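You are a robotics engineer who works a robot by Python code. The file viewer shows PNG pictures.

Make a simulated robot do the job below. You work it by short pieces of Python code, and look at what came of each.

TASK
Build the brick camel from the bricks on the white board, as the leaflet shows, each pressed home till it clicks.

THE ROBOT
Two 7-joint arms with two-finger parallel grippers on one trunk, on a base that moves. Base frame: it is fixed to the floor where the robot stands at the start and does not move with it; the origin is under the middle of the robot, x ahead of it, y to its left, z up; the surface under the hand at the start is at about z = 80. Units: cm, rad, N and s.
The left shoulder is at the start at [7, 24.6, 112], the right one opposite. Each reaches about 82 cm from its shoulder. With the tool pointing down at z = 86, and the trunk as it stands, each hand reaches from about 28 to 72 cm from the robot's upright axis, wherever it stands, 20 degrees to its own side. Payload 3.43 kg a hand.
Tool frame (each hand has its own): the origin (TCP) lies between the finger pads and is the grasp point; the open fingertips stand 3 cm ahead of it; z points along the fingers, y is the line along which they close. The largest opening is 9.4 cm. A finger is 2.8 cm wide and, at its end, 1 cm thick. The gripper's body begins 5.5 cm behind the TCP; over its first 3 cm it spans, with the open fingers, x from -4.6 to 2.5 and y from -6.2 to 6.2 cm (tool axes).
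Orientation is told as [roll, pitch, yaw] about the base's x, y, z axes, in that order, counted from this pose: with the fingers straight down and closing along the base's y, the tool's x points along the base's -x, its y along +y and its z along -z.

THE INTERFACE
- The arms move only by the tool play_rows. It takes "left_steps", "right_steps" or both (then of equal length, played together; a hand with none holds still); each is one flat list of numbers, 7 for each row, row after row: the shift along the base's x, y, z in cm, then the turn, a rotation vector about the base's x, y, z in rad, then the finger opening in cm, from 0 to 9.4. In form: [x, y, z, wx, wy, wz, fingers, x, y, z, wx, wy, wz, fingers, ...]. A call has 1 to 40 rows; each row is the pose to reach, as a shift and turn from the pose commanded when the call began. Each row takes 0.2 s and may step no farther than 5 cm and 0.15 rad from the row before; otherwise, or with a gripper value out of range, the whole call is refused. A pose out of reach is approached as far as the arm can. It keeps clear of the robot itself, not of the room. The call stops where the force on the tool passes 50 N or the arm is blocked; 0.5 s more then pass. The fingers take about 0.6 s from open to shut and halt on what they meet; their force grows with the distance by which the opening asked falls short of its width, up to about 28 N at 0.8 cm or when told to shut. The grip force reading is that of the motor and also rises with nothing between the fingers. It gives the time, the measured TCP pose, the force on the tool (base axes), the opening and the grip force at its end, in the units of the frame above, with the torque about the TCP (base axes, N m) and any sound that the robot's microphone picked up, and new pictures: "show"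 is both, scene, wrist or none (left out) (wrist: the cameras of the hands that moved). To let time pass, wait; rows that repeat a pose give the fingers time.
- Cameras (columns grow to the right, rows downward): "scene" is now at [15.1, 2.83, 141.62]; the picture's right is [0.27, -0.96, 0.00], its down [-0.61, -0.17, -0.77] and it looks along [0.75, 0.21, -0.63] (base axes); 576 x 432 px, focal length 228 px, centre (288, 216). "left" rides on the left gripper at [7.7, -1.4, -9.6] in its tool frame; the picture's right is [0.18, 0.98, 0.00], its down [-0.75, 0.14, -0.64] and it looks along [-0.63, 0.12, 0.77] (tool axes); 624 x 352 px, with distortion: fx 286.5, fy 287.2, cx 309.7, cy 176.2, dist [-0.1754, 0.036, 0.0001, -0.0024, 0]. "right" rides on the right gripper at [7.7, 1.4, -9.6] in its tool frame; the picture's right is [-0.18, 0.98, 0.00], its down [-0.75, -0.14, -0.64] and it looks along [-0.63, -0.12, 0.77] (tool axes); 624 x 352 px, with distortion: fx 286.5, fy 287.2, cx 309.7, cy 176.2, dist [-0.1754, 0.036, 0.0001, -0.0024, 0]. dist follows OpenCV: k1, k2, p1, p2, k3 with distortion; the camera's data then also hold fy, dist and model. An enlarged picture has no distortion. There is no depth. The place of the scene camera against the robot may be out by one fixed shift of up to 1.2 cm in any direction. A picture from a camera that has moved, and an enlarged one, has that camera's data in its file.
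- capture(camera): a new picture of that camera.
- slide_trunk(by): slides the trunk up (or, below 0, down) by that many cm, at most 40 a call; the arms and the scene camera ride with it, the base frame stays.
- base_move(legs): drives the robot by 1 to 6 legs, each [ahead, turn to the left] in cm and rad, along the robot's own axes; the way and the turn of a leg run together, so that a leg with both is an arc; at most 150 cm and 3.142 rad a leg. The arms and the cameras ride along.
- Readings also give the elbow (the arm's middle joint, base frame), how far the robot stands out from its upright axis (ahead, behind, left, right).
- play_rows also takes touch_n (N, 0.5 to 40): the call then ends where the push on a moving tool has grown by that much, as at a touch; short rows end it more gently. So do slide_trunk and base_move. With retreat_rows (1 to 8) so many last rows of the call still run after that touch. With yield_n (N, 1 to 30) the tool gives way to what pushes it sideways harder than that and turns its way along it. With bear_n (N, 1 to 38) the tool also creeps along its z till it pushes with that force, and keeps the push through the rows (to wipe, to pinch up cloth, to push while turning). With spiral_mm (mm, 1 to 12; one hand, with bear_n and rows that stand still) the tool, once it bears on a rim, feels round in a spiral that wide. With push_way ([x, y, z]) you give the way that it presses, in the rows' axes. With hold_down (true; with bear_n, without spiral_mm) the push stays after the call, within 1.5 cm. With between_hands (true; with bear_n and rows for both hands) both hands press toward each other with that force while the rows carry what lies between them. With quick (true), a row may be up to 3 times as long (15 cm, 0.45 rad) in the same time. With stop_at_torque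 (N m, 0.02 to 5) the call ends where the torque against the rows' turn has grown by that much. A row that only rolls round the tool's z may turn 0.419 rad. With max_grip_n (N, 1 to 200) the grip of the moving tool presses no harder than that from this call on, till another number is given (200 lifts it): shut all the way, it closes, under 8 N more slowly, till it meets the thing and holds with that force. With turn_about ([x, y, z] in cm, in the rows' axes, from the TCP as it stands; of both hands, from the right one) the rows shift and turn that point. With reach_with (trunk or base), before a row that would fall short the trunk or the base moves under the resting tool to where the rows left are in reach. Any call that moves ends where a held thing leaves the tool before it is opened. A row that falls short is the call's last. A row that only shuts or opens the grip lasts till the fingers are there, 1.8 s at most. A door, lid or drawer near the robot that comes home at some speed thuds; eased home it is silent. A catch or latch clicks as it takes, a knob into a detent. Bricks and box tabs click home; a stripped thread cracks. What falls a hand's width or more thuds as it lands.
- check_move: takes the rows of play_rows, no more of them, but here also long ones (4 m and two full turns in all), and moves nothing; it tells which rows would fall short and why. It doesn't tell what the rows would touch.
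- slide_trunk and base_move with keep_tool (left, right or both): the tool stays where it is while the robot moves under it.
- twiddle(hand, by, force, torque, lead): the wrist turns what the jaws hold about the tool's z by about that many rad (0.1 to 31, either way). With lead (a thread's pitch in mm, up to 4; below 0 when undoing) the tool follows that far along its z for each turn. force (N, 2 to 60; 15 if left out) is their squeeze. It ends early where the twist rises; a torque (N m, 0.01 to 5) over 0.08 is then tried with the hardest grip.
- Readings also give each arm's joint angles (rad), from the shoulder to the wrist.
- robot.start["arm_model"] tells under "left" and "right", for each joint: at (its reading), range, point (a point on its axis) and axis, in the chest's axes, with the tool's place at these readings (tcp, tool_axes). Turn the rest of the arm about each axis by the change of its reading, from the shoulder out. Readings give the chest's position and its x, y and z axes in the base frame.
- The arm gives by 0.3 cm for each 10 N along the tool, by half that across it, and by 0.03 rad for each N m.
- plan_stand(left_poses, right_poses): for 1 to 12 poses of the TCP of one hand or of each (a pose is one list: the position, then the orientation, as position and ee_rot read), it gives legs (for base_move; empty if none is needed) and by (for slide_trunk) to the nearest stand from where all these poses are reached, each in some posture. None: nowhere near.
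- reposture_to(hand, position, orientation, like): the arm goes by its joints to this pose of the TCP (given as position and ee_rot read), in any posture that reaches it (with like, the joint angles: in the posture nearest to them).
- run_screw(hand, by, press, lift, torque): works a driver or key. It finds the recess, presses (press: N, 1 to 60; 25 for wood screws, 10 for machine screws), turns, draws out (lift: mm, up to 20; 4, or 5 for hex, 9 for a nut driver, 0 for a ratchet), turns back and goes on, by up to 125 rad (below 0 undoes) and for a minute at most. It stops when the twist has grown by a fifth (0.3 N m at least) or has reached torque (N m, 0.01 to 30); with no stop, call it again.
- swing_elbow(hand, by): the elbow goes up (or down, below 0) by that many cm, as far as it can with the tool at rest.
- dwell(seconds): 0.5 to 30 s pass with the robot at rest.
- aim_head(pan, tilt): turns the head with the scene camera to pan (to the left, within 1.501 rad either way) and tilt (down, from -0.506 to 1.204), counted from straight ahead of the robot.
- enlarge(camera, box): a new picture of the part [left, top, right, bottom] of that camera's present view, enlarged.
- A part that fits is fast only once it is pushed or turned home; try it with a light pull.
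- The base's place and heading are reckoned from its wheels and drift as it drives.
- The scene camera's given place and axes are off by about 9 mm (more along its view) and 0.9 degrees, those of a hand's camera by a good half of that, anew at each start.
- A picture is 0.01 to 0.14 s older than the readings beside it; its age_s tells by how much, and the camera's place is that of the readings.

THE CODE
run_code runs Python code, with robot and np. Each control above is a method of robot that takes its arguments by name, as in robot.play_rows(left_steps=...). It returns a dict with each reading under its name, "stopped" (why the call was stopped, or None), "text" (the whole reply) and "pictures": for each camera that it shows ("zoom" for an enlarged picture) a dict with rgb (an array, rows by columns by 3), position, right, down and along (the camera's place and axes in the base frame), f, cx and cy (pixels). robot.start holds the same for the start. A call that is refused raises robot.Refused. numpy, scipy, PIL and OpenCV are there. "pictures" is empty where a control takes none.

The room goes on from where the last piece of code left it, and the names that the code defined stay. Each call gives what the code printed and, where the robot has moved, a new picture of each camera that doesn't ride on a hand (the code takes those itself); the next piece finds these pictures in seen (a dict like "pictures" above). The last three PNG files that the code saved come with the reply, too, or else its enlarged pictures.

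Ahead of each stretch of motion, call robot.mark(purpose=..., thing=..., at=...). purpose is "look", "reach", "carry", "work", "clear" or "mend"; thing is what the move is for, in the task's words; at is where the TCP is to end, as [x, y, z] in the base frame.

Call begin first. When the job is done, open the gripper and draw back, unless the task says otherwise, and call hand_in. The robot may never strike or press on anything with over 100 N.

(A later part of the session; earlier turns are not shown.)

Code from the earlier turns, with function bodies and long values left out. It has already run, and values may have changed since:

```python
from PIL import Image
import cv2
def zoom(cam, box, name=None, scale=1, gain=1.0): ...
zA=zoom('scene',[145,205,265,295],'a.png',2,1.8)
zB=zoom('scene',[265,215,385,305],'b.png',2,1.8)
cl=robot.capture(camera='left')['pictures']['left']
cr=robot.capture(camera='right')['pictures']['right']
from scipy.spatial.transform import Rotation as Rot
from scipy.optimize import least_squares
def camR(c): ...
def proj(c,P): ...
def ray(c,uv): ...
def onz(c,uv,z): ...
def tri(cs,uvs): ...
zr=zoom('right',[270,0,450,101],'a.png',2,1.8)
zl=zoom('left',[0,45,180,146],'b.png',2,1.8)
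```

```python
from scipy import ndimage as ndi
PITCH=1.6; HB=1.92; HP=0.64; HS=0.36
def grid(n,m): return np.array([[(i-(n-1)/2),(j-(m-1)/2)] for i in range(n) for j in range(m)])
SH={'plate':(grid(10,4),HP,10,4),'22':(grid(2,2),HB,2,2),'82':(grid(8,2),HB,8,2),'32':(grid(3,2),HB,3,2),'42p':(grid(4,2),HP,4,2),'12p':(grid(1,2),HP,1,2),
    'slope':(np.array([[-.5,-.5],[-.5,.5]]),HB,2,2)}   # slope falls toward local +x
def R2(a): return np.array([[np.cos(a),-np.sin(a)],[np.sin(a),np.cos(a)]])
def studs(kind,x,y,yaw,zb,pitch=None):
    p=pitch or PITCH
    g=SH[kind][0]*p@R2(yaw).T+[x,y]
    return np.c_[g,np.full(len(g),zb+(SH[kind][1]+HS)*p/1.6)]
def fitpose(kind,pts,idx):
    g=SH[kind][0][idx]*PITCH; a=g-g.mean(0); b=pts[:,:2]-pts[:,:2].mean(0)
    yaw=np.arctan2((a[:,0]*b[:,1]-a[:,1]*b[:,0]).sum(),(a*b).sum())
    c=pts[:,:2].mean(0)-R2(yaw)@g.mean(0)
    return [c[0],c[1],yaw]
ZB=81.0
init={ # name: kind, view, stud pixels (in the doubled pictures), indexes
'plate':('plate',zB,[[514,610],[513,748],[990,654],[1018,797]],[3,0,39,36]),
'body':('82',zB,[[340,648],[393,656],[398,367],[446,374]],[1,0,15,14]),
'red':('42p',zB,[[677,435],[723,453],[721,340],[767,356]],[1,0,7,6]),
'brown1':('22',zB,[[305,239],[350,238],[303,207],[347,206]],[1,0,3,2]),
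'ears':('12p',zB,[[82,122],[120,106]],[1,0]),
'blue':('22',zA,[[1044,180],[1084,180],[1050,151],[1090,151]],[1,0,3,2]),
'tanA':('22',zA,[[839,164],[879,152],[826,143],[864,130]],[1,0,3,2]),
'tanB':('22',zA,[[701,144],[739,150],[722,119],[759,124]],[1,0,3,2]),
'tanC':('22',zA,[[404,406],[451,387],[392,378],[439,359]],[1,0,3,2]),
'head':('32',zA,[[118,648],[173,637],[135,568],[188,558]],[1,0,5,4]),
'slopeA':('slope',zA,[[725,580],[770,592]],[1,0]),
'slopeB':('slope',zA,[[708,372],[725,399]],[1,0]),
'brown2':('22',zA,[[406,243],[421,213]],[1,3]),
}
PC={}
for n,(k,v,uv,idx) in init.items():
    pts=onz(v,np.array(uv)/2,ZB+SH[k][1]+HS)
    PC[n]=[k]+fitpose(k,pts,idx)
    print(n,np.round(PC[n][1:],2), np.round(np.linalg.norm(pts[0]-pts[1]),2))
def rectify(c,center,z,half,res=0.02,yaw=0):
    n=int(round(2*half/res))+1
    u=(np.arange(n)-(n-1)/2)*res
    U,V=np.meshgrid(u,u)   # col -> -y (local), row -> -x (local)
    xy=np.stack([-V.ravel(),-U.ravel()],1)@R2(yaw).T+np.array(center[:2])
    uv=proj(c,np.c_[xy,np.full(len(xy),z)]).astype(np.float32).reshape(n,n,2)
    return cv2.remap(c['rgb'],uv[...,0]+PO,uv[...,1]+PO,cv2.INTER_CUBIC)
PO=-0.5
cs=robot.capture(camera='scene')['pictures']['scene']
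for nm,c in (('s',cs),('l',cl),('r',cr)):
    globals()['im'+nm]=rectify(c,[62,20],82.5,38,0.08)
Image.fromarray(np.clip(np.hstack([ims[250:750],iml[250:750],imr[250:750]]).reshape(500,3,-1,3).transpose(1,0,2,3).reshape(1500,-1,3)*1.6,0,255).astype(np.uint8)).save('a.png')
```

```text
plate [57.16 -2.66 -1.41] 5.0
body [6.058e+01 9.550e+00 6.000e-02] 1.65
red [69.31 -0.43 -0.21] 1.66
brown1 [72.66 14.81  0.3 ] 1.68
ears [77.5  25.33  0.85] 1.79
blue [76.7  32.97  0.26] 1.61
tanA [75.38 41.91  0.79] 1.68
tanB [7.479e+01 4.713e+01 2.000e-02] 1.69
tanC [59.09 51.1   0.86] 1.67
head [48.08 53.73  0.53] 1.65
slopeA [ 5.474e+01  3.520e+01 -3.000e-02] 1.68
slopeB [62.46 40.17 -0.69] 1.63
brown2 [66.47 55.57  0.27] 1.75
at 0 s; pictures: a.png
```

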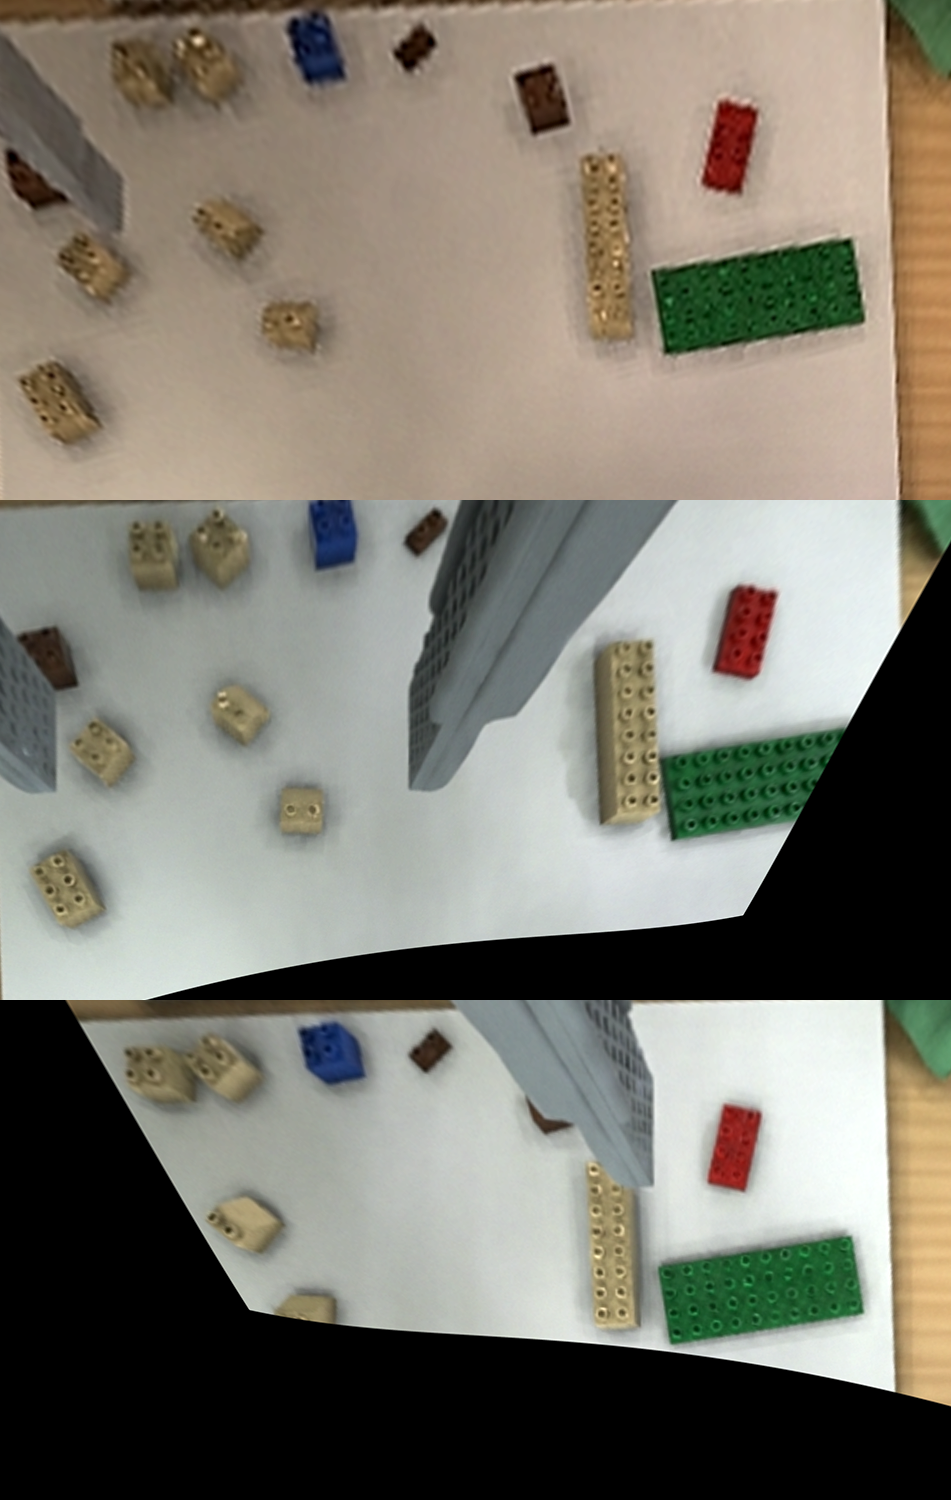

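```python
CORR={'scene':np.zeros(6),'left':np.zeros(6),'right':np.zeros(6)}
def corrected(c,k):
    d=dict(c); R=camR(c)
    d['position']=c['position']+k[:3]@R
    R2_=Rot.from_rotvec(k[3:]).as_matrix().T@R
    d['right'],d['down'],d['along']=R2_
    return d
SIZE={'scene':(576,432),'left':(624,352),'right':(624,352)}
def zoom_at(cam,raw,pts,margin=1.0,minw=None):
    W,H=SIZE[cam]; c=corrected(raw,CORR[cam])
    P=np.vstack([pts+np.array([a*margin,b*margin,0]) for a in(-1,1) for b in (-1,1)])
    uv=proj(c,P); lo=np.maximum(uv.min(0),0); hi=np.minimum(uv.max(0),[W,H])
    if (hi<=lo).any(): return None
    w=max(hi[0]-lo[0],(hi[1]-lo[1])*W/H,minw or W/6); w=min(w,W); h=w*H/W
    m=(lo+hi)/2; l=np.clip(m[0]-w/2,0,W-w); t=np.clip(m[1]-h/2,0,H-h)
    return zoom(cam,[l,t,l+w,t+h])
RES=0.02
def ringT(ri=0.29,ro=0.47):
    n=int(0.5/RES); u=np.arange(-n,n+1)*RES; r=np.hypot(*np.meshgrid(u,u))
    T=np.where(r<ri,-1.,0)/ (r<ri).sum()+np.where((r>=ri)&(r<ro),1.,0)/((r>=ri)&(r<ro)).sum()
    return T.astype(np.float32)
def gray(im): return np.log(im.astype(np.float32).max(2)*0.5+im.astype(np.float32).mean(2)*0.5+8)
def refine_circle(G,p,r0=0.29,span=0.1,sign=1):
    th=np.linspace(0,2*np.pi,48,endpoint=False); D=np.c_[np.cos(th),np.sin(th)]
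    p=np.array(p,float); r=r0
    for it in range(3):
        rs=np.arange(r-span,r+span+1e-6,0.005)/RES
        pts=p+D[:,None,:]*rs[None,:,None]
        v=ndi.map_coordinates(G,[pts[...,1],pts[...,0]],order=1)
        g=sign*ndi.gaussian_filter1d(v,4,axis=1,order=1,mode='nearest')
        k=g.argmax(1); w=np.clip(g.max(1),1e-6,None); w=np.minimum(w,np.median(w)); e=rs[k]
        A=np.c_[D,np.ones(48)]; ww=w.copy()
        for j in range(5):
            s=np.linalg.lstsq(A*ww[:,None],e*ww,rcond=None)[0]; res=e-A@s
            ww=w/(1+(res/0.8)**2)**.5
        p=p+s[:2]; r=s[2]*RES; span=0.07
    return p,r,np.median(np.abs(res))*RES
def detect(cam,raw,pts,search=1.2,dyaw=0.12,z=None,minscore=0.12):
    if z is None: z=zoom_at(cam,raw,pts,margin=0.8+search*0.6)
    if z is None: return None
    c=corrected(z,CORR[cam]); ctr=pts.mean(0)
    half=np.abs(pts[:,:2]-ctr[:2]).max()+search+1.0
    im=rectify(c,ctr,ctr[2],half,RES); n=im.shape[0]; mid=(n-1)/2
    G=gray(im); valid=cv2.erode((im.max(2)>0).astype(np.uint8),np.ones((51,51)))>0
    S=cv2.filter2D(G,-1,ringT())*valid
    loc=np.stack([-(pts[:,1]-ctr[1]),-(pts[:,0]-ctr[0])],1)/RES
    Sm=np.clip(cv2.dilate(S,np.ones((3,3))),0,0.6); k=int(search/RES); best=(-1,)
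    for sc in ([1] if search<0.5 else [0.97,1,1.03]):
      for a in np.arange(-dyaw,dyaw+1e-6,0.02):
        q=np.round(sc*loc@R2(a).T+mid).astype(int); acc=0
        for x,y in q: acc=acc+Sm[np.clip(np.arange(y-k,y+k+1),0,n-1)][:,np.clip(np.arange(x-k,x+k+1),0,n-1)]
        j=np.unravel_index(acc.argmax(),acc.shape)
        if acc[j]>best[0]: best=(acc[j],q+[j[1]-k,j[0]-k])
    out=[]; vis=np.clip(im*1.7,0,255).astype(np.uint8)
    for i,(x,y) in enumerate(best[1]):
        if not(8<x<n-9 and 8<y<n-9): continue
        w=S[y-6:y+7,x-6:x+7]; j=np.unravel_index(w.argmax(),w.shape)
        if w[j]<minscore: continue
        p,r,e=refine_circle(G,[x+j[1]-6,y+j[0]-6])
        ok=0.24<r<0.34 and e<0.02
        cv2.circle(vis,(int(p[0]*16),int(p[1]*16)),int(max(r,0.01)/RES*16),(0,255,255) if ok else (255,0,255),1,cv2.LINE_AA,4)
        if ok:
            P=np.array([ctr[0]-(p[1]-mid)*RES,ctr[1]-(p[0]-mid)*RES,ctr[2]])
            q=(P-c['position'])@camR(c).T
            out.append((i,q[:2]/q[2],P,r,w[j]))
    return out,vis
def sheet(ims,name,w=260,cols=5):
    ims=[cv2.resize(i,(w,w),interpolation=cv2.INTER_AREA) for i in ims]
    while len(ims)%cols: ims.append(np.zeros((w,w,3),np.uint8))
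    Image.fromarray(np.vstack([np.hstack(ims[i:i+cols]) for i in range(0,len(ims),cols)])).save(name)
def strip(c): return {k:v for k,v in c.items() if k!='rgb'}
OBS=[]
for cam,raw,off,names,fn in (('scene',cs,[0,0,0],list(PC),'a.png'),('left',cl,[0.8,-1.0,0],[n for n in PC if n!='brown1'],'b.png'),('right',cr,[-0.5,-0.1,0],['plate','body','red','ears','blue','tanA','tanB','slopeB'],'c.png')):
    V=[]
    for n in names:
        k,x,y,a=PC[n]; pts=studs(k,x,y,a,ZB,1.64)+off
        o,vis=detect(cam,raw,pts,search=0.9)
        V.append(vis); print(cam,n,len(o),'/',len(pts),np.round(np.mean([q[2]-pts[q[0]] for q in o],0),2) if o else None,np.round(np.mean([q[3] for q in o]),3) if o else None)
        OBS.append(dict(cam=cam,raw=strip(raw),name=n,o=o,tag='start'))
    sheet(V,fn)
```

```text
scene plate 40 / 40 [-0.03 -0.03  0.  ] 0.302
scene body 16 / 16 [-0.02 -0.02  0.  ] 0.302
scene red 8 / 8 [ 0.   -0.01 -0.  ] 0.3
scene brown1 4 / 4 [-0.04 -0.05  0.  ] 0.292
scene ears 0 / 2 None None
scene blue 4 / 4 [-0.04  0.02  0.  ] 0.291
scene tanA 4 / 4 [-0.05 -0.02  0.  ] 0.283
scene tanB 4 / 4 [-0.04 -0.01  0.  ] 0.283
scene tanC 4 / 4 [-0.04 -0.04  0.  ] 0.285
scene head 6 / 6 [-0.03 -0.01  0.  ] 0.294
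scene slopeA 1 / 2 [-0.02 -0.03  0.  ] 0.301
scene slopeB 2 / 2 [-0.04 -0.05  0.  ] 0.292
scene brown2 0 / 4 None None
left plate 24 / 40 [-0.17  0.36  0.  ] 0.306
left body 16 / 16 [ 0.23 -1.05  0.  ] 0.301
left red 6 / 8 [ 0.76  0.13 -0.  ] 0.307
left ears 2 / 2 [ 0.53 -0.76  0.  ] 0.299
left blue 4 / 4 [ 0.55 -0.53  0.  ] 0.3
left tanA 4 / 4 [ 0.52 -0.35  0.  ] 0.304
left tanB 4 / 4 [ 0.51 -0.22  0.  ] 0.302
left tanC 4 / 4 [ 0.25 -0.04  0.  ] 0.304
left head 6 / 6 [0.1  0.13 0.  ] 0.302
left slopeA 2 / 2 [ 0.16 -0.29  0.  ] 0.308
left slopeB 2 / 2 [ 0.26 -0.28  0.  ] 0.308
left brown2 3 / 4 [ 0.34 -0.08  0.  ] 0.299
right plate 40 / 40 [ 0.43 -0.03  0.  ] 0.291
right body 15 / 16 [ 0.38 -0.37  0.  ] 0.282
right red 8 / 8 [ 0.05 -0.07 -0.  ] 0.294
right ears 2 / 2 [-0.16 -0.77  0.  ] 0.289
right blue 4 / 4 [-0.09 -0.96  0.  ] 0.286
right tanA 2 / 4 [ 1.16 -0.05  0.  ] 0.283
right tanB 2 / 4 [0.05 0.3  0.  ] 0.277
right slopeB 1 / 2 [ 0.46 -1.19  0.  ] 0.287
at 0 s; pictures: a.png, b.png, c.png
```

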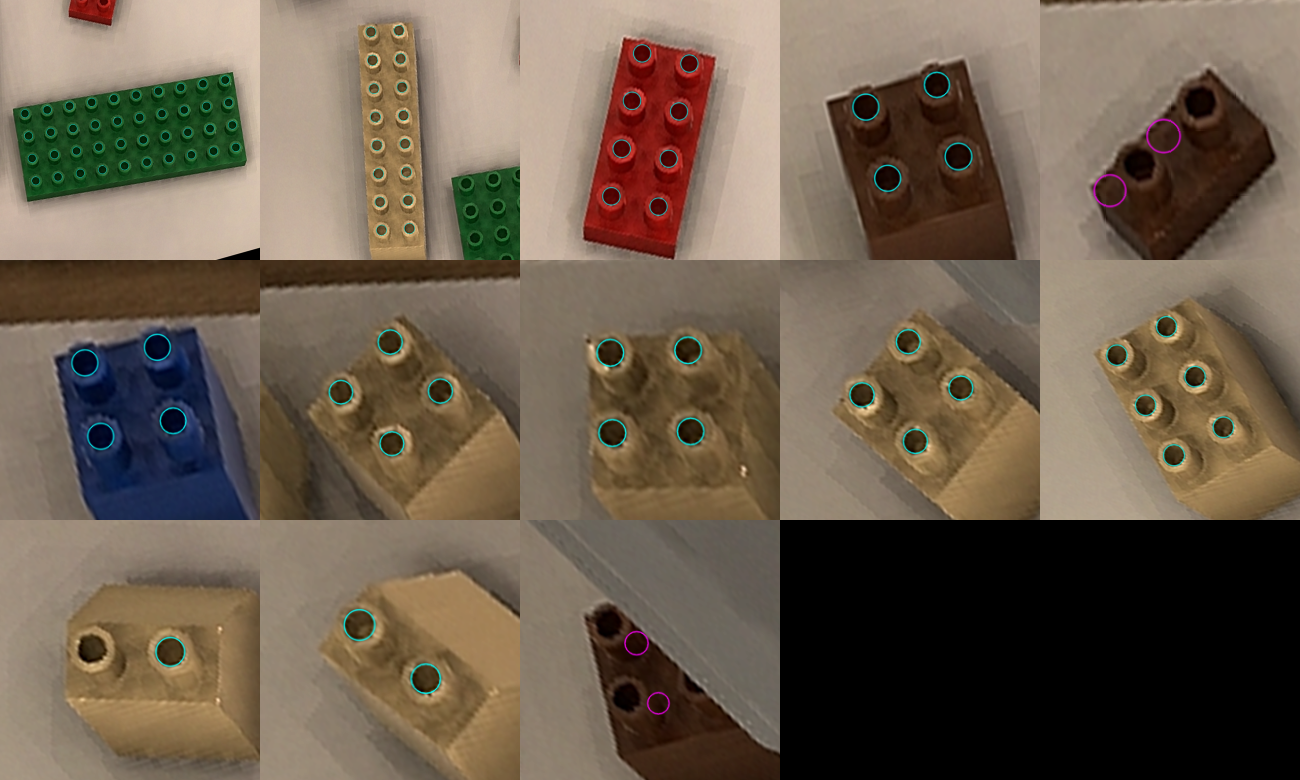

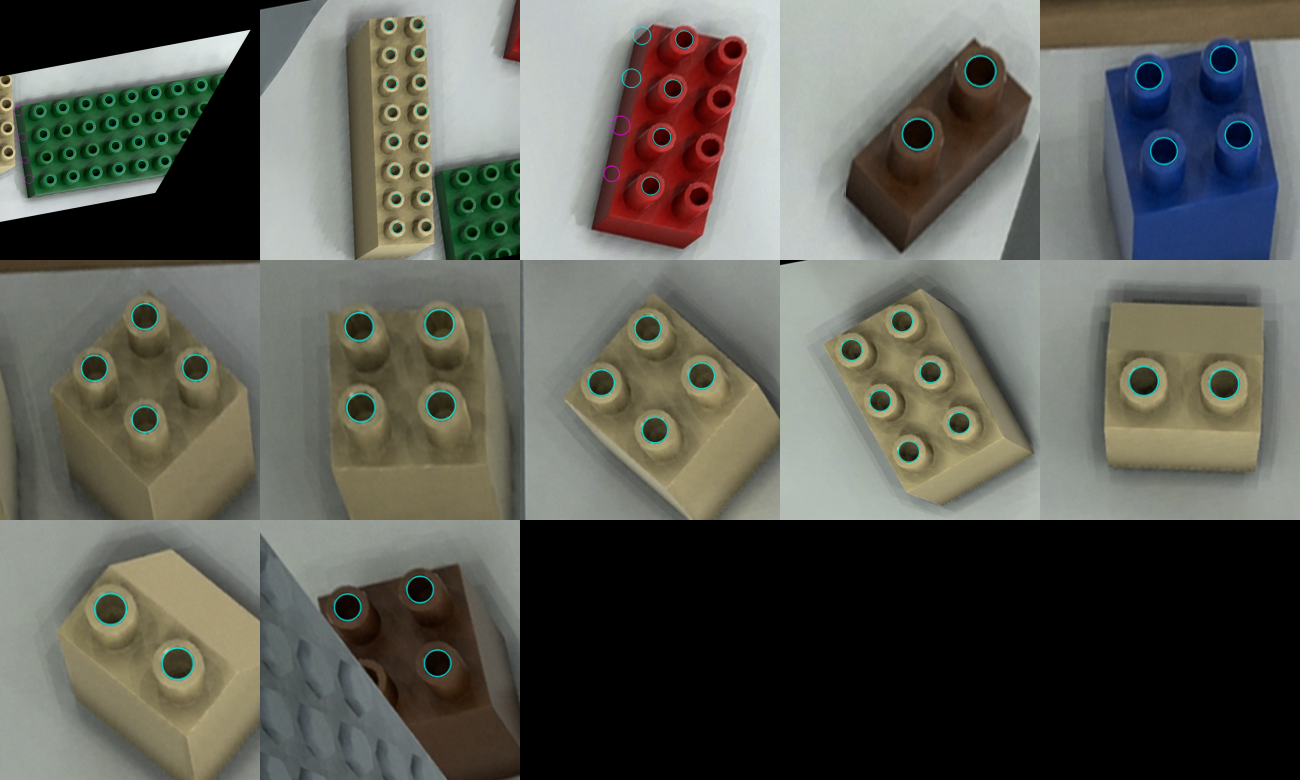

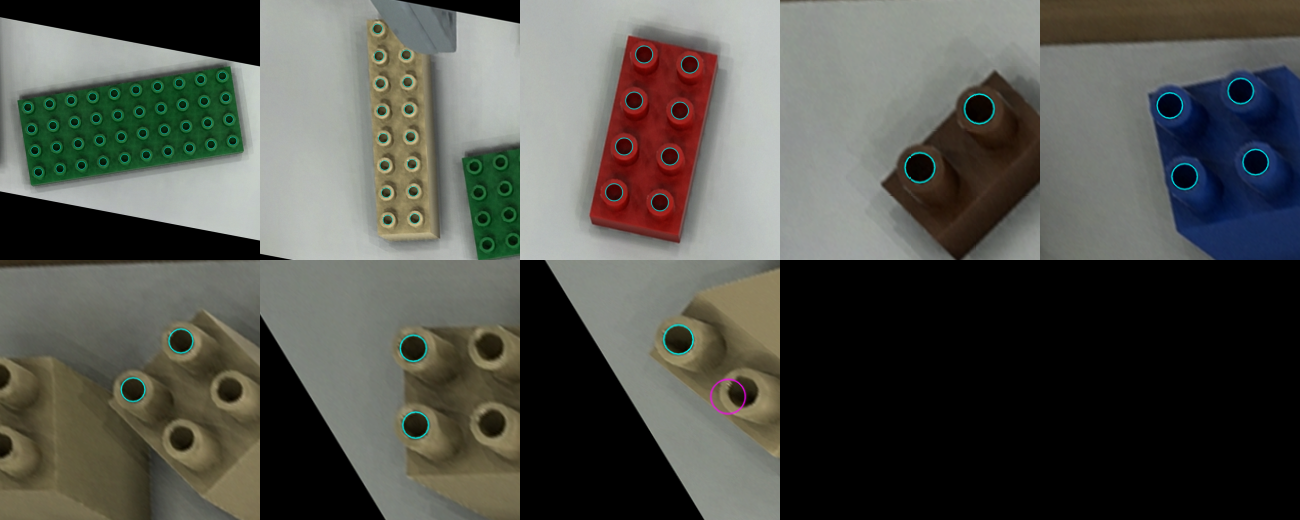

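```python
bad={('left','plate'),('left','red'),('right','tanA'),('right','tanB')}
OBS=[o for o in OBS if (o['cam'],o['name']) not in bad and o['o']]
def BA(OBS,freepitch=False,verbose=True):
    global ZB
    names=sorted({o['name'] for o in OBS}); cams=['scene','left','right']
    x0=np.r_[np.concatenate([CORR[c] for c in cams]),ZB,1.6,0,np.concatenate([PC[n][1:4] for n in names])]
    def f(x,split=False):
        r=[]
        for o in OBS:
            c=corrected(o['raw'],x[6*cams.index(o['cam']):][:6]); j=21+3*names.index(o['name']); k=PC[o['name']][0]
            P=studs(k,*x[j:j+3],x[18]+(x[20] if SH[k][1]==HP else 0),x[19])[[q[0] for q in o['o']]]
            q=(P-c['position'])@camR(c).T
            r.append(((q[:,:2]/q[:,2:]-np.array([t[1] for t in o['o']]))/0.0004).ravel())
        if split: return r
        sg=np.r_[[0.8]*3,[0.009]*3,[0.3]*3,[0.005]*3,[0.3]*3,[0.005]*3]
        return np.r_[np.concatenate(r),x[:18]/sg,(x[19]-1.6)/(0.2 if freepitch else 1e-4),x[20]/0.5]
    s=least_squares(f,x0,loss='soft_l1',f_scale=2,x_scale='jac'); x=s.x
    sd=np.sqrt(np.diag(np.linalg.inv(s.jac.T@s.jac)))
    for i,c in enumerate(cams): CORR[c]=x[6*i:6*i+6].copy()
    ZB=x[18]
    for i,n in enumerate(names): PC[n][1:4]=list(x[21+3*i:24+3*i])
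    if verbose:
        for i,c in enumerate(cams): print(c,np.round(CORR[c],4),np.round(sd[6*i:6*i+6],3))
        print('ZB,pitch,dplate',x[18:21].round(3),sd[18:21].round(3))
        print([(o['cam'][0],o['name'],round(float(np.sqrt((r**2).mean())),1)) for o,r in zip(OBS,f(x,True))])
np.set_printoptions(suppress=True,linewidth=160)
BA(OBS,True)
BA(OBS,False)
OBS=[]
for cam,raw,names,fn in (('scene',cs,list(PC),'a.png'),('left',cl,[n for n in PC if n!='brown1'],'b.png'),('right',cr,['plate','body','red','ears','blue','tanA','tanB','slopeB'],'c.png')):
    V=[]
    for n in names:
        k,x,y,a=PC[n]; pts=studs(k,x,y,a,ZB)
        o,vis=detect(cam,raw,pts,search=0.2,dyaw=0.02)
        V.append(vis)
        if o: OBS.append(dict(cam=cam,raw=strip(raw),name=n,o=o,tag='start'))
    if cam=='left': sheet(V,fn)
BA(OBS,True)
BA(OBS,False)
for n in PC: print(n,np.round(PC[n][1:],3))
```

```text
scene [ 0.7563 -0.444   1.2004 -0.0108 -0.0034  0.0074] [0.256 0.273 0.438 0.001 0.003 0.002]
left [ 0.0637 -0.4927  0.405   0.0091  0.0073  0.0054] [0.292 0.276 0.324 0.001 0.002 0.003]
right [-0.0079  0.3296 -0.7293  0.0063 -0.0013 -0.0004] [0.279 0.283 0.327 0.001 0.002 0.003]
ZB,pitch,dplate [81.647  1.616  0.008] [0.518 0.017 0.015]
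[('s', 'plate', 0.1), ('s', 'body', 0.1), ('s', 'red', 0.1), ('s', 'brown1', 0.1), ('s', 'blue', 0.2), ('s', 'tanA', 0.3), ('s', 'tanB', 0.2), ('s', 'tanC', 0.2), ('s', 'head', 0.2), ('s', 'slopeA', 0.1), ('s', 'slopeB', 0.1), ('l', 'body', 0.2), ('l', 'ears', 0.2), ('l', 'blue', 0.1), ('l', 'tanA', 0.1), ('l', 'tanB', 0.2), ('l', 'tanC', 0.1), ('l', 'head', 0.1), ('l', 'slopeA', 0.1), ('l', 'slopeB', 0.3), ('l', 'brown2', 0.1), ('r', 'plate', 0.2), ('r', 'body', 0.2), ('r', 'red', 0.1), ('r', 'ears', 0.2), ('r', 'blue', 0.1), ('r', 'slopeB', 0.2)]
scene [ 0.6996 -0.4577  1.5111 -0.0108 -0.0034  0.0075] [0.253 0.262 0.302 0.001 0.003 0.002]
left [-0.1261 -0.4786  0.3321  0.0092  0.0072  0.0055] [0.223 0.265 0.306 0.001 0.002 0.003]
right [ 0.1685  0.245  -0.7945  0.0064 -0.0013 -0.0003] [0.224 0.255 0.313 0.001 0.002 0.003]
ZB,pitch,dplate [82.059  1.6    0.008] [0.288 0.    0.015]
[('s', 'plate', 0.1), ('s', 'body', 0.1), ('s', 'red', 0.1), ('s', 'brown1', 0.1), ('s', 'blue', 0.2), ('s', 'tanA', 0.3), ('s', 'tanB', 0.2), ('s', 'tanC', 0.2), ('s', 'head', 0.2), ('s', 'slopeA', 0.1), ('s', 'slopeB', 0.1), ('l', 'body', 0.2), ('l', 'ears', 0.2), ('l', 'blue', 0.1), ('l', 'tanA', 0.1), ('l', 'tanB', 0.2), ('l', 'tanC', 0.1), ('l', 'head', 0.1), ('l', 'slopeA', 0.1), ('l', 'slopeB', 0.3), ('l', 'brown2', 0.1), ('r', 'plate', 0.2), ('r', 'body', 0.2), ('r', 'red', 0.1), ('r', 'ears', 0.2), ('r', 'blue', 0.1), ('r', 'slopeB', 0.2)]
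scene [ 0.7555 -0.4339  1.1912 -0.0106 -0.0035  0.0075] [0.252 0.269 0.435 0.001 0.003 0.002]
left [ 0.0641 -0.4797  0.403   0.0092  0.0078  0.0056] [0.292 0.272 0.323 0.001 0.002 0.003]
right [-0.0092  0.323  -0.7226  0.0062 -0.0012 -0.0002] [0.278 0.28  0.325 0.001 0.002 0.003]
ZB,pitch,dplate [81.628  1.617  0.003] [0.514 0.017 0.007]
[('s', 'plate', 0.1), ('s', 'body', 0.2), ('s', 'red', 0.2), ('s', 'brown1', 0.1), ('s', 'blue', 0.2), ('s', 'tanA', 0.2), ('s', 'tanB', 0.2), ('s', 'tanC', 0.1), ('s', 'head', 0.2), ('s', 'slopeA', 0.1), ('s', 'slopeB', 0.1), ('l', 'plate', 0.1), ('l', 'body', 0.2), ('l', 'red', 0.1), ('l', 'ears', 0.1), ('l', 'blue', 0.1), ('l', 'tanA', 0.2), ('l', 'tanB', 0.1), ('l', 'tanC', 0.1), ('l', 'head', 0.1), ('l', 'slopeA', 0.1), ('l', 'slopeB', 0.1), ('l', 'brown2', 0.1), ('r', 'plate', 0.1), ('r', 'body', 0.2), ('r', 'red', 0.2), ('r', 'ears', 0.2), ('r', 'blue', 0.2), ('r', 'tanA', 0.2), ('r', 'tanB', 0.2), ('r', 'slopeB', 0.1)]
scene [ 0.6911 -0.4459  1.5141 -0.0106 -0.0034  0.0076] [0.249 0.258 0.301 0.001 0.003 0.002]
left [-0.1379 -0.4658  0.3276  0.0092  0.0078  0.0057] [0.221 0.261 0.305 0.001 0.002 0.003]
right [ 0.1783  0.2357 -0.7927  0.0062 -0.0012 -0.0002] [0.222 0.252 0.311 0.001 0.002 0.003]
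ZB,pitch,dplate [82.057  1.6    0.004] [0.286 0.    0.007]
[('s', 'plate', 0.1), ('s', 'body', 0.2), ('s', 'red', 0.2), ('s', 'brown1', 0.1), ('s', 'blue', 0.2), ('s', 'tanA', 0.2), ('s', 'tanB', 0.2), ('s', 'tanC', 0.1), ('s', 'head', 0.2), ('s', 'slopeA', 0.1), ('s', 'slopeB', 0.1), ('l', 'plate', 0.1), ('l', 'body', 0.2), ('l', 'red', 0.1), ('l', 'ears', 0.1), ('l', 'blue', 0.1), ('l', 'tanA', 0.2), ('l', 'tanB', 0.1), ('l', 'tanC', 0.1), ('l', 'head', 0.1), ('l', 'slopeA', 0.1), ('l', 'slopeB', 0.1), ('l', 'brown2', 0.1), ('r', 'plate', 0.1), ('r', 'body', 0.2), ('r', 'red', 0.2), ('r', 'ears', 0.2), ('r', 'blue', 0.2), ('r', 'tanA', 0.2), ('r', 'tanB', 0.2), ('r', 'slopeB', 0.1)]
plate [56.46  -2.564 -1.412]
body [59.809  9.198  0.05 ]
red [68.084 -0.421 -0.216]
brown1 [71.324 14.184  0.29 ]
ears [75.966 24.339  0.779]
blue [75.273 31.73   0.201]
tanA [74.08  40.32   0.784]
tanB [73.568 45.386  0.02 ]
tanC [58.61  49.398  0.85 ]
head [48.042 52.116  0.511]
slopeA [54.387 34.022 -0.039]
slopeB [61.786 38.755 -0.683]
brown2 [65.674 53.61   0.228]
at 0 s; pictures: b.png
```

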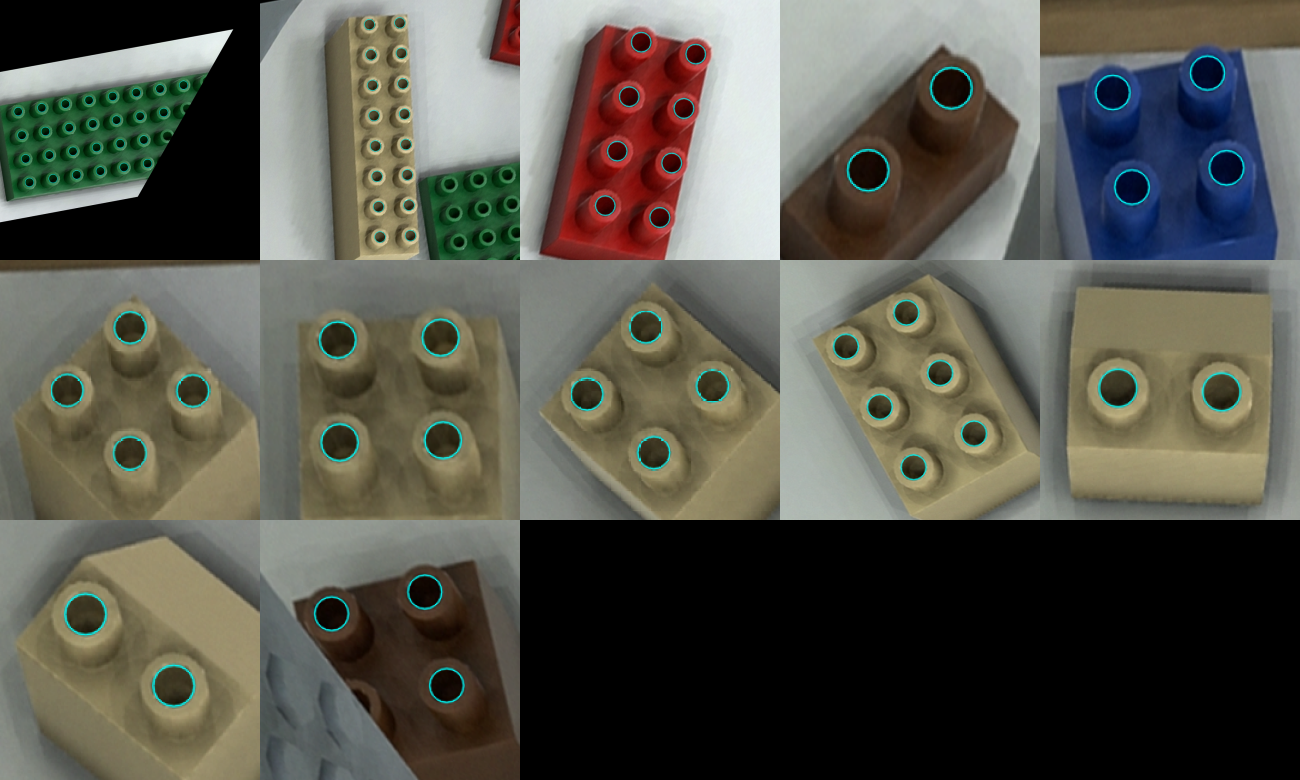

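```python
csC=corrected(cs,CORR['scene']); clC=corrected(cl,CORR['left']); crC=corrected(cr,CORR['right'])
print('board corners',onz(csC,[[120,301],[388,368],[377,238]],ZB).round(1))
print('table edge',onz(csC,[[83,315],[200,342],[400,395],[520,425],[205,182],[330,195]],ZB-1).round(1))
print('leaflet foot',onz(csC,[[222,212],[321,225]],ZB-1).round(1))
print('leaflet corner right', tri([csC,crC],[[321,224.5],[820/2,(1056-704)/2]]).round(1), 'left',tri([csC,clC],[[222.3,211.5],[690/2,478/2]]).round(1))
# leaflet plane from the two views
print('leaflet pts', tri([csC,crC],[[222.3,211.5],[1198/2,(990-704)/2]]).round(1))
print('floor/wall',onz(csC,[[195,348],[153,430]],0).round(1))
def P_(n,psi): return [PC[n][1],PC[n][2],ZB+3.5,0,0,psi]
L=[P_('brown1',0.29-np.pi/2),P_('brown2',0.228),P_('tanB',-1.55),P_('tanA',-0.787),P_('blue',0.2),P_('ears',0.779),P_('head',0.511),P_('red',-0.216),P_('plate',-1.412),P_('plate',1.73),P_('slopeA',-0.04)]
r=robot.plan_stand(left_poses=L); print(r['text'])
zoom('scene',[200,120,360,240],'a.png',2,1.6);
zoom('right',[390,130,624,330],'b.png',2,1.6);
```

```text
board corners [[ 36.5  57.4  82.1]
 [ 39.2 -13.9  82.1]
 [ 80.9 -12.4  82.1]]
table edge [[ 30.9  64.8  81.1]
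 [ 33.2  30.2  81.1]
 [ 35.1 -16.3  81.1]
 [ 36.3 -38.3  81.1]
 [100.5  69.4  81.1]
 [105.1   7.6  81.1]]
leaflet foot [[81.  49.6 81.1]
 [83.7  8.3 81.1]]
leaflet corner right [82.7  8.  81.8] left [81.6 49.9 80.8]
leaflet pts [81.3 49.6 81.4]
floor/wall [[51.9 68.6  0. ]
 [16.5 67.5  0. ]]
legs: [[22.5, 0.0]]
by: 0.0
at 0 s; pictures: scene, a.png, b.png
```

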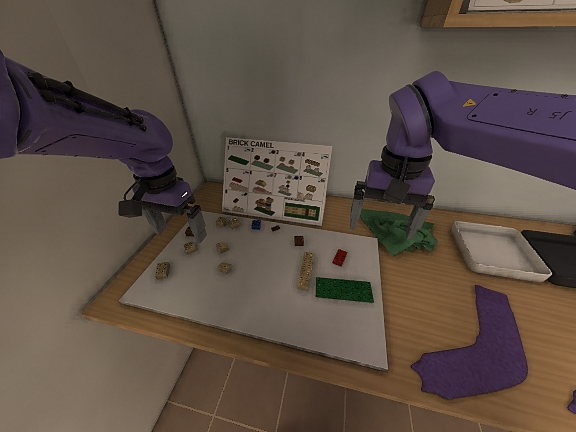

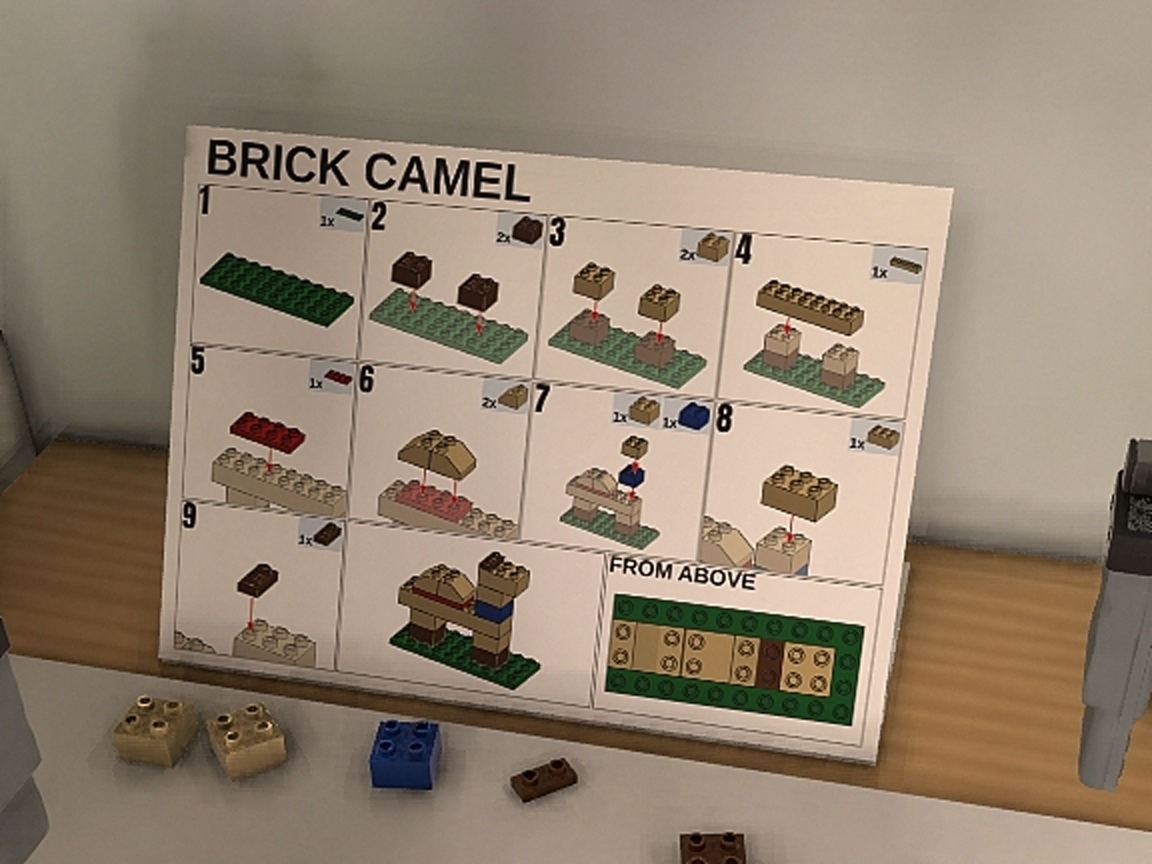

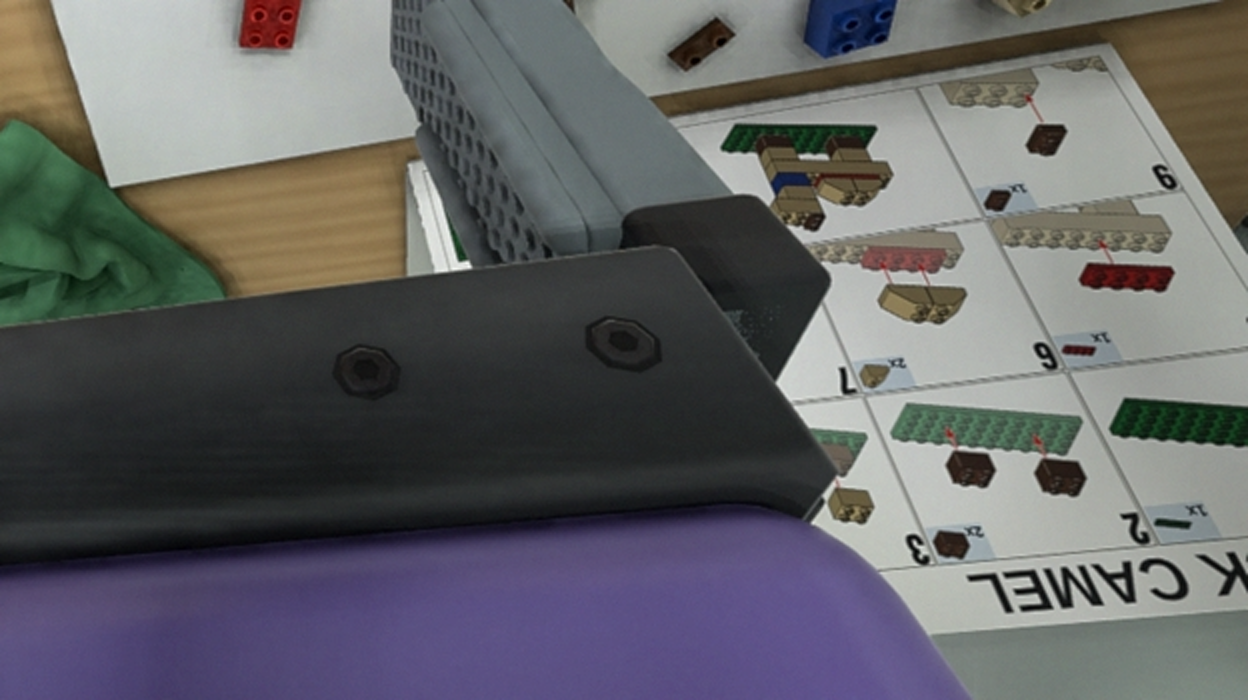

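```python
AM=robot.start['arm_model']
def fk(side,q,pts=False):
    m=AM[side]; R=np.eye(3); t=np.zeros(3); out=[]
    for i in range(7):
        a=np.array(m['axis'][i]); a=a/np.linalg.norm(a); p=np.array(m['point'][i])
        out.append(R@p+t)
        Ri=Rot.from_rotvec(a*(q[i]-m['at'][i])).as_matrix()
        t=R@(p-Ri@p)+t; R=R@Ri
    T=(R@np.array(m['tcp'])+t, R@np.array(m['tool_axes']).T)
    return (T,out) if pts else T
R0=np.diag([-1.,1,-1])
def toolR(rpy): return Rot.from_euler('xyz',rpy).as_matrix()@R0
def ik(side,p,R,q0,w=0.02):
    lo,hi=np.array(AM[side]['range']).T
    def f(q):
        a,b=fk(side,q); return np.r_[a-p,20*Rot.from_matrix(b@R.T).as_rotvec(),w*(q-q0)]
    s=least_squares(f,np.clip(q0,lo+0.051,hi-0.051),bounds=(lo+0.05,hi-0.05)); return s.x,np.linalg.norm(s.fun[:6])
labels=['brown1','brown2','tanB','tanA','blue','ears','head','red','plate','plate180','slopeA']
for lab,p in zip(labels,L):
    r=robot.plan_stand(left_poses=[p]); 
    q,e=ik('left',np.array(p[:3])-[14,0,112],toolR(p[3:]),np.array(AM['left']['at']))
    print(lab,r['text'].replace('\n',' ')[:60],q.round(2),round(e,2),(fk('left',q,True)[1][3]+[14,0,112]).round(0))
```

```text
brown1 legs: [[0.0, -0.464], [16.77, 0.0], [0.0, 0.464]] by: 0.0 [ 2.18 -0.16  0.12  1.38  0.23 -0.92 -0.82] 0.0 [ 46.  20. 126.]
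brown2 legs: [[0.0, 0.464], [16.77, 0.0], [0.0, -0.464]] by: 0.0 [ 2.16  0.4  -0.42  1.27  0.44 -1.   -0.18] 0.0 [ 44.  37. 124.]
tanB legs: [[22.5, 0.0]] by: 0.0 [ 2.04  0.42 -0.04  1.05  0.12 -1.13 -1.53] 0.0 [ 46.  37. 121.]
tanA legs: [[22.5, 0.0]] by: 0.0 [ 2.06  0.25 -0.15  1.13  0.3  -1.07 -0.8 ] 0.0 [ 47.  32. 123.]
blue legs: [[22.5, 0.0]] by: 0.0 [ 2.05 -0.02 -0.25  1.18  0.59 -1.07  0.2 ] 0.0 [ 48.  25. 123.]
ears legs: [[22.5, 0.0]] by: 0.0 [ 2.03 -0.2  -0.28  1.16  0.73 -1.1   0.86] 0.0 [ 48.  20. 122.]
head legs: [] by: 0.0 [ 2.57  0.39 -0.69  1.98  0.36 -0.57 -0.31] 0.0 [ 37.  37. 133.]
red legs: [[0.0, -0.464], [16.77, 0.0], [0.0, 0.464]] by: 0.0 [ 2.15 -0.35  0.34  1.27  0.13 -0.99  0.61] 0.0 [ 45.  14. 124.]
plate legs: [[0.0, -0.785], [10.61, 0.0], [0.0, 0.785]] by: 0.0 [ 2.39 -0.35  0.55  1.72 -0.05 -0.73 -0.4 ] 0.0 [ 41.  13. 130.]
plate180 legs: [[0.0, -0.785], [10.61, 0.0], [0.0, 0.785]] by: 0.0 [ 2.39 -0.35  0.55  1.72 -0.05 -0.73  2.75] 0.0 [ 41.  13. 130.]
slopeA legs: [] by: 0.0 [ 2.54  0.08 -0.26  2.14  0.31 -0.47 -0.36] 0.0 [ 40.  28. 134.]
at 0 s; pictures: scene
```

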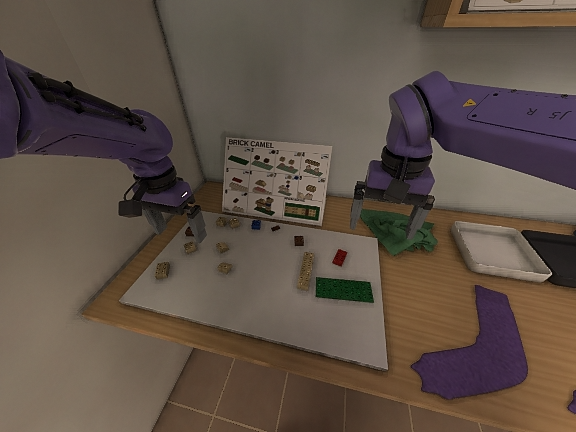

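```python
def tcp(r,side='left'):
    return np.array(r[side+'_position'],float), toolR(r[side+'_ee_rot'])
p0,Rt0=tcp(robot.start)
print('cam in tool',(cl['position']-p0)@Rt0,'corrected',(clC['position']-p0)@Rt0)
def draw(z,cam,polys,name,scale=2,gain=1.7):
    c=corrected(z,CORR[cam])
    im=cv2.resize(np.clip(z['rgb']*float(gain),0,255).astype(np.uint8),None,fx=scale,fy=scale,interpolation=cv2.INTER_CUBIC)
    for P in polys:
        uv=proj(c,np.array(P))*scale-0.5
        cv2.polylines(im,[np.round(uv*16).astype(np.int32)],False,(255,0,0),1,cv2.LINE_AA,4)
    if name: Image.fromarray(im).save(name)
    return im
def fingerpoly(p,R,w):
    out=[]
    for s in(-1,1):
        out.append(np.array([[1.4,s*w/2,-3],[1.4,s*w/2,3],[-1.4,s*w/2,3],[-1.4,s*w/2,-3]])@R.T+p)
        out.append(np.array([[1.4,s*w/2,3],[1.4,s*(w/2+1),3],[1.4,s*(w/2+1),1]])@R.T+p)
    return out
zf1=zoom('left',[120,90,300,191]); zf2=zoom('left',[330,125,510,226])
draw(zf1,'left',fingerpoly(p0,Rt0,9.4),'a.png');draw(zf2,'left',fingerpoly(p0,Rt0,9.4),'b.png');
```

```text
cam in tool [ 7.70172229 -1.44255084 -9.73915401] corrected [ 7.82175793 -1.60583948 -9.18940918]
at 0 s; pictures: a.png, b.png
```

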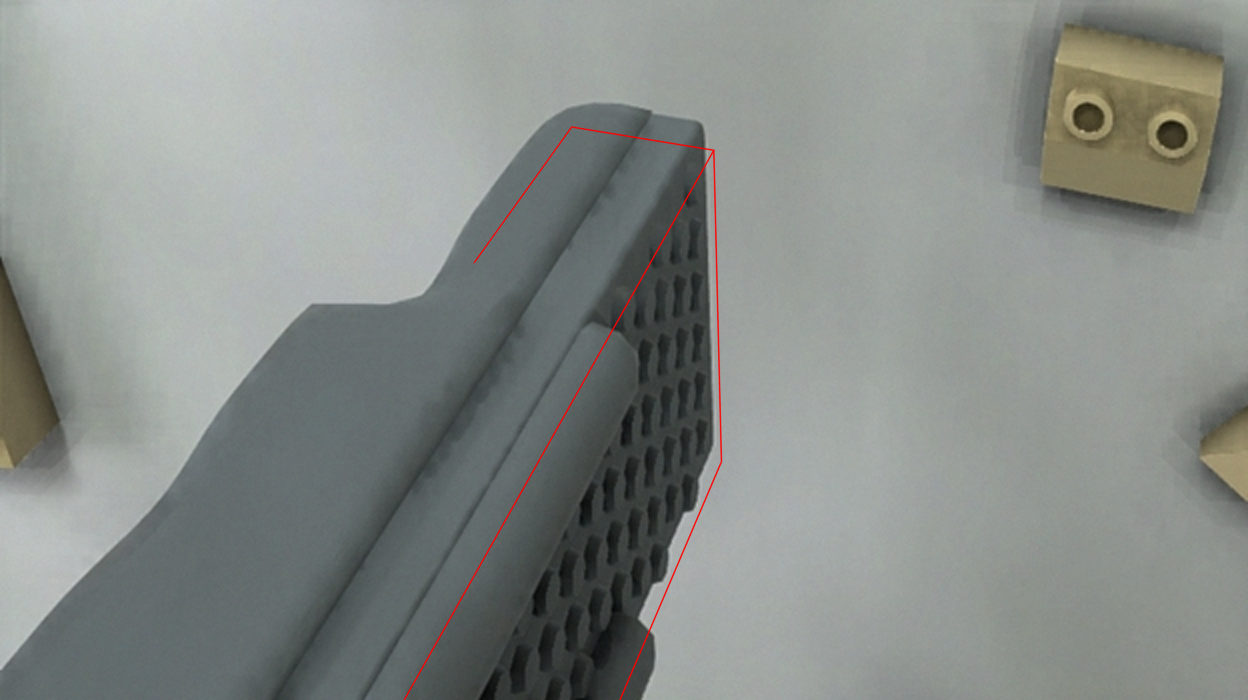

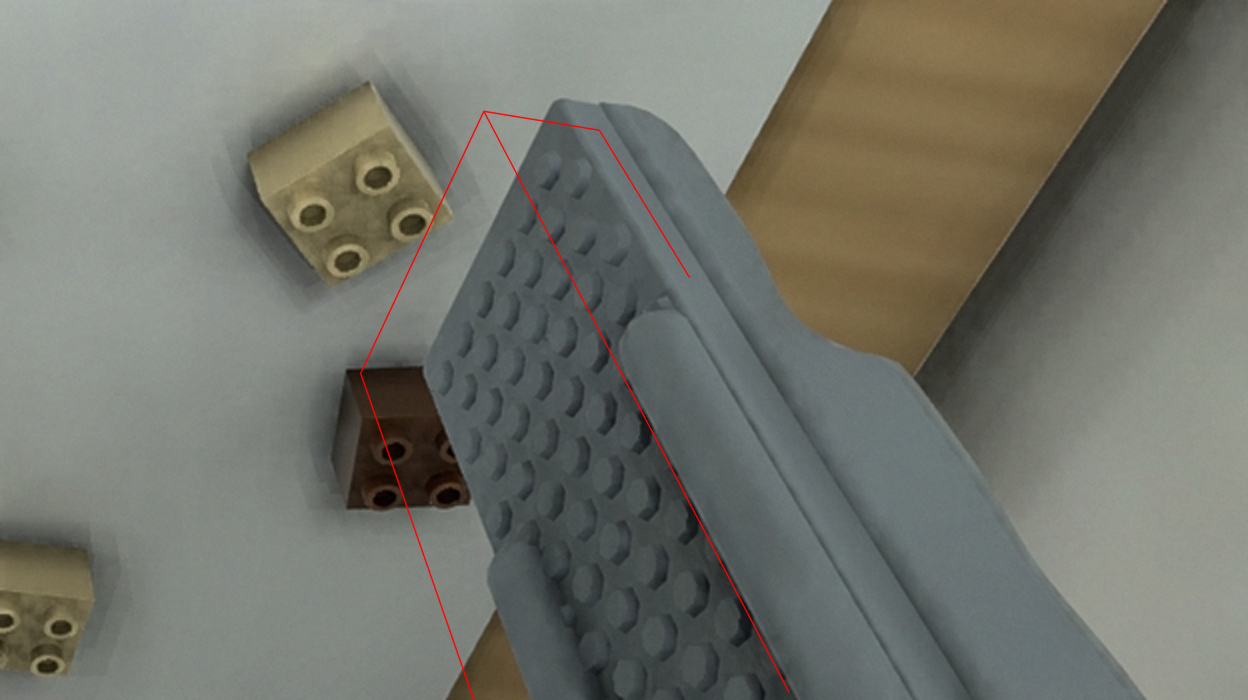

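```python
robot.mark(purpose="look",thing="white board and the table edge")
r=robot.aim_head(pan=0.3,tilt=1.1); print(r['text'])
cs2=r['pictures']['scene']; print(strip(cs2))
```

```text
clock: 1.3
left_position: [46.48, 35.99, 107.05]
left_ee_rot: [0.001, -0.001, 0.001]
left_contact_force: [0.6, 0.2, -1.2]
left_moment: [0.03, -0.01, 0.02]
left_gripper_width: 9.4
left_gripper_force: 0.1
left_joint angles: [2.868, -0.031, -0.34, 1.81, 0.492, -1.278, -0.03]
left_elbow: [17.6, 24.77, 139.12]
right_position: [53.36, -6.24, 112.39]
right_ee_rot: [-0.001, 0.0, 0.0]
right_contact_force: [-0.5, -0.8, -0.2]
right_moment: [-0.02, -0.01, -0.01]
right_gripper_width: 9.38
right_gripper_force: 0.1
right_joint angles: [2.37, 0.216, 0.956, 1.283, 1.852, 1.817, -2.925]
right_elbow: [28.4, -28.24, 131.49]
trunk travel left (down, up): [-70.0, 14.0]
robot x, y, heading: [-0.16, 0.11, -0.0]
stands out: [58.7, 27.2, 42.2, 36.3]
chest position: [-0.03, -0.01, 112.06]
chest axes: [[1.0, 0.0, -0.0002], [0.0, 1.0, -0.0001], [0.0002, 0.0001, 1.0]]
head pan, tilt: [0.298, 1.098]
{'position': array([ 12.14,   2.21, 137.87]), 'right': array([ 0.2948, -0.9556,  0.    ]), 'down': array([-0.851 , -0.2625, -0.4548]), 'along': array([ 0.4346,  0.134 , -0.8906]), 'f': 228.2, 'cx': 288.0, 'cy': 216.0, 'age_s': 0.037}
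at 1 s; pictures: scene
```

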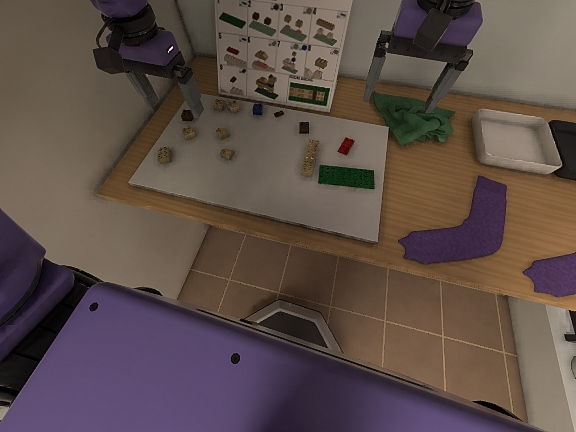

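```python
robot.mark(purpose="reach",thing="bricks on the white board",at=[59.5,36.0,107.0])
r=robot.base_move(legs=[[13,0]]); print(r['text'])
S=r
```

```text
clock: 2.7
left_position: [59.21, 35.91, 107.24]
left_ee_rot: [0.0, -0.005, 0.0]
left_contact_force: [0.5, 0.7, -0.2]
left_moment: [0.03, -0.04, 0.01]
left_gripper_width: 9.4
left_gripper_force: 0.1
left_joint angles: [2.868, -0.031, -0.34, 1.81, 0.492, -1.278, -0.03]
left_elbow: [30.45, 24.7, 138.95]
right_position: [66.19, -6.27, 112.64]
right_ee_rot: [-0.001, -0.004, -0.004]
right_contact_force: [0.3, 0.8, 1.0]
right_moment: [0.01, -0.03, -0.01]
right_gripper_width: 9.38
right_gripper_force: 0.0
right_joint angles: [2.37, 0.215, 0.956, 1.283, 1.852, 1.817, -2.925]
right_elbow: [41.43, -28.41, 131.56]
trunk travel left (down, up): [-70.0, 14.0]
robot x, y, heading: [13.26, -0.26, -0.001]
stands out: [58.3, 27.2, 42.1, 36.4]
chest position: [12.85, -0.05, 111.92]
chest axes: [[1.0, -0.0002, 0.0027], [0.0002, 1.0, 0.0001], [-0.0027, -0.0001, 1.0]]
head pan, tilt: [0.298, 1.1]
at 3 s; pictures: scene
```

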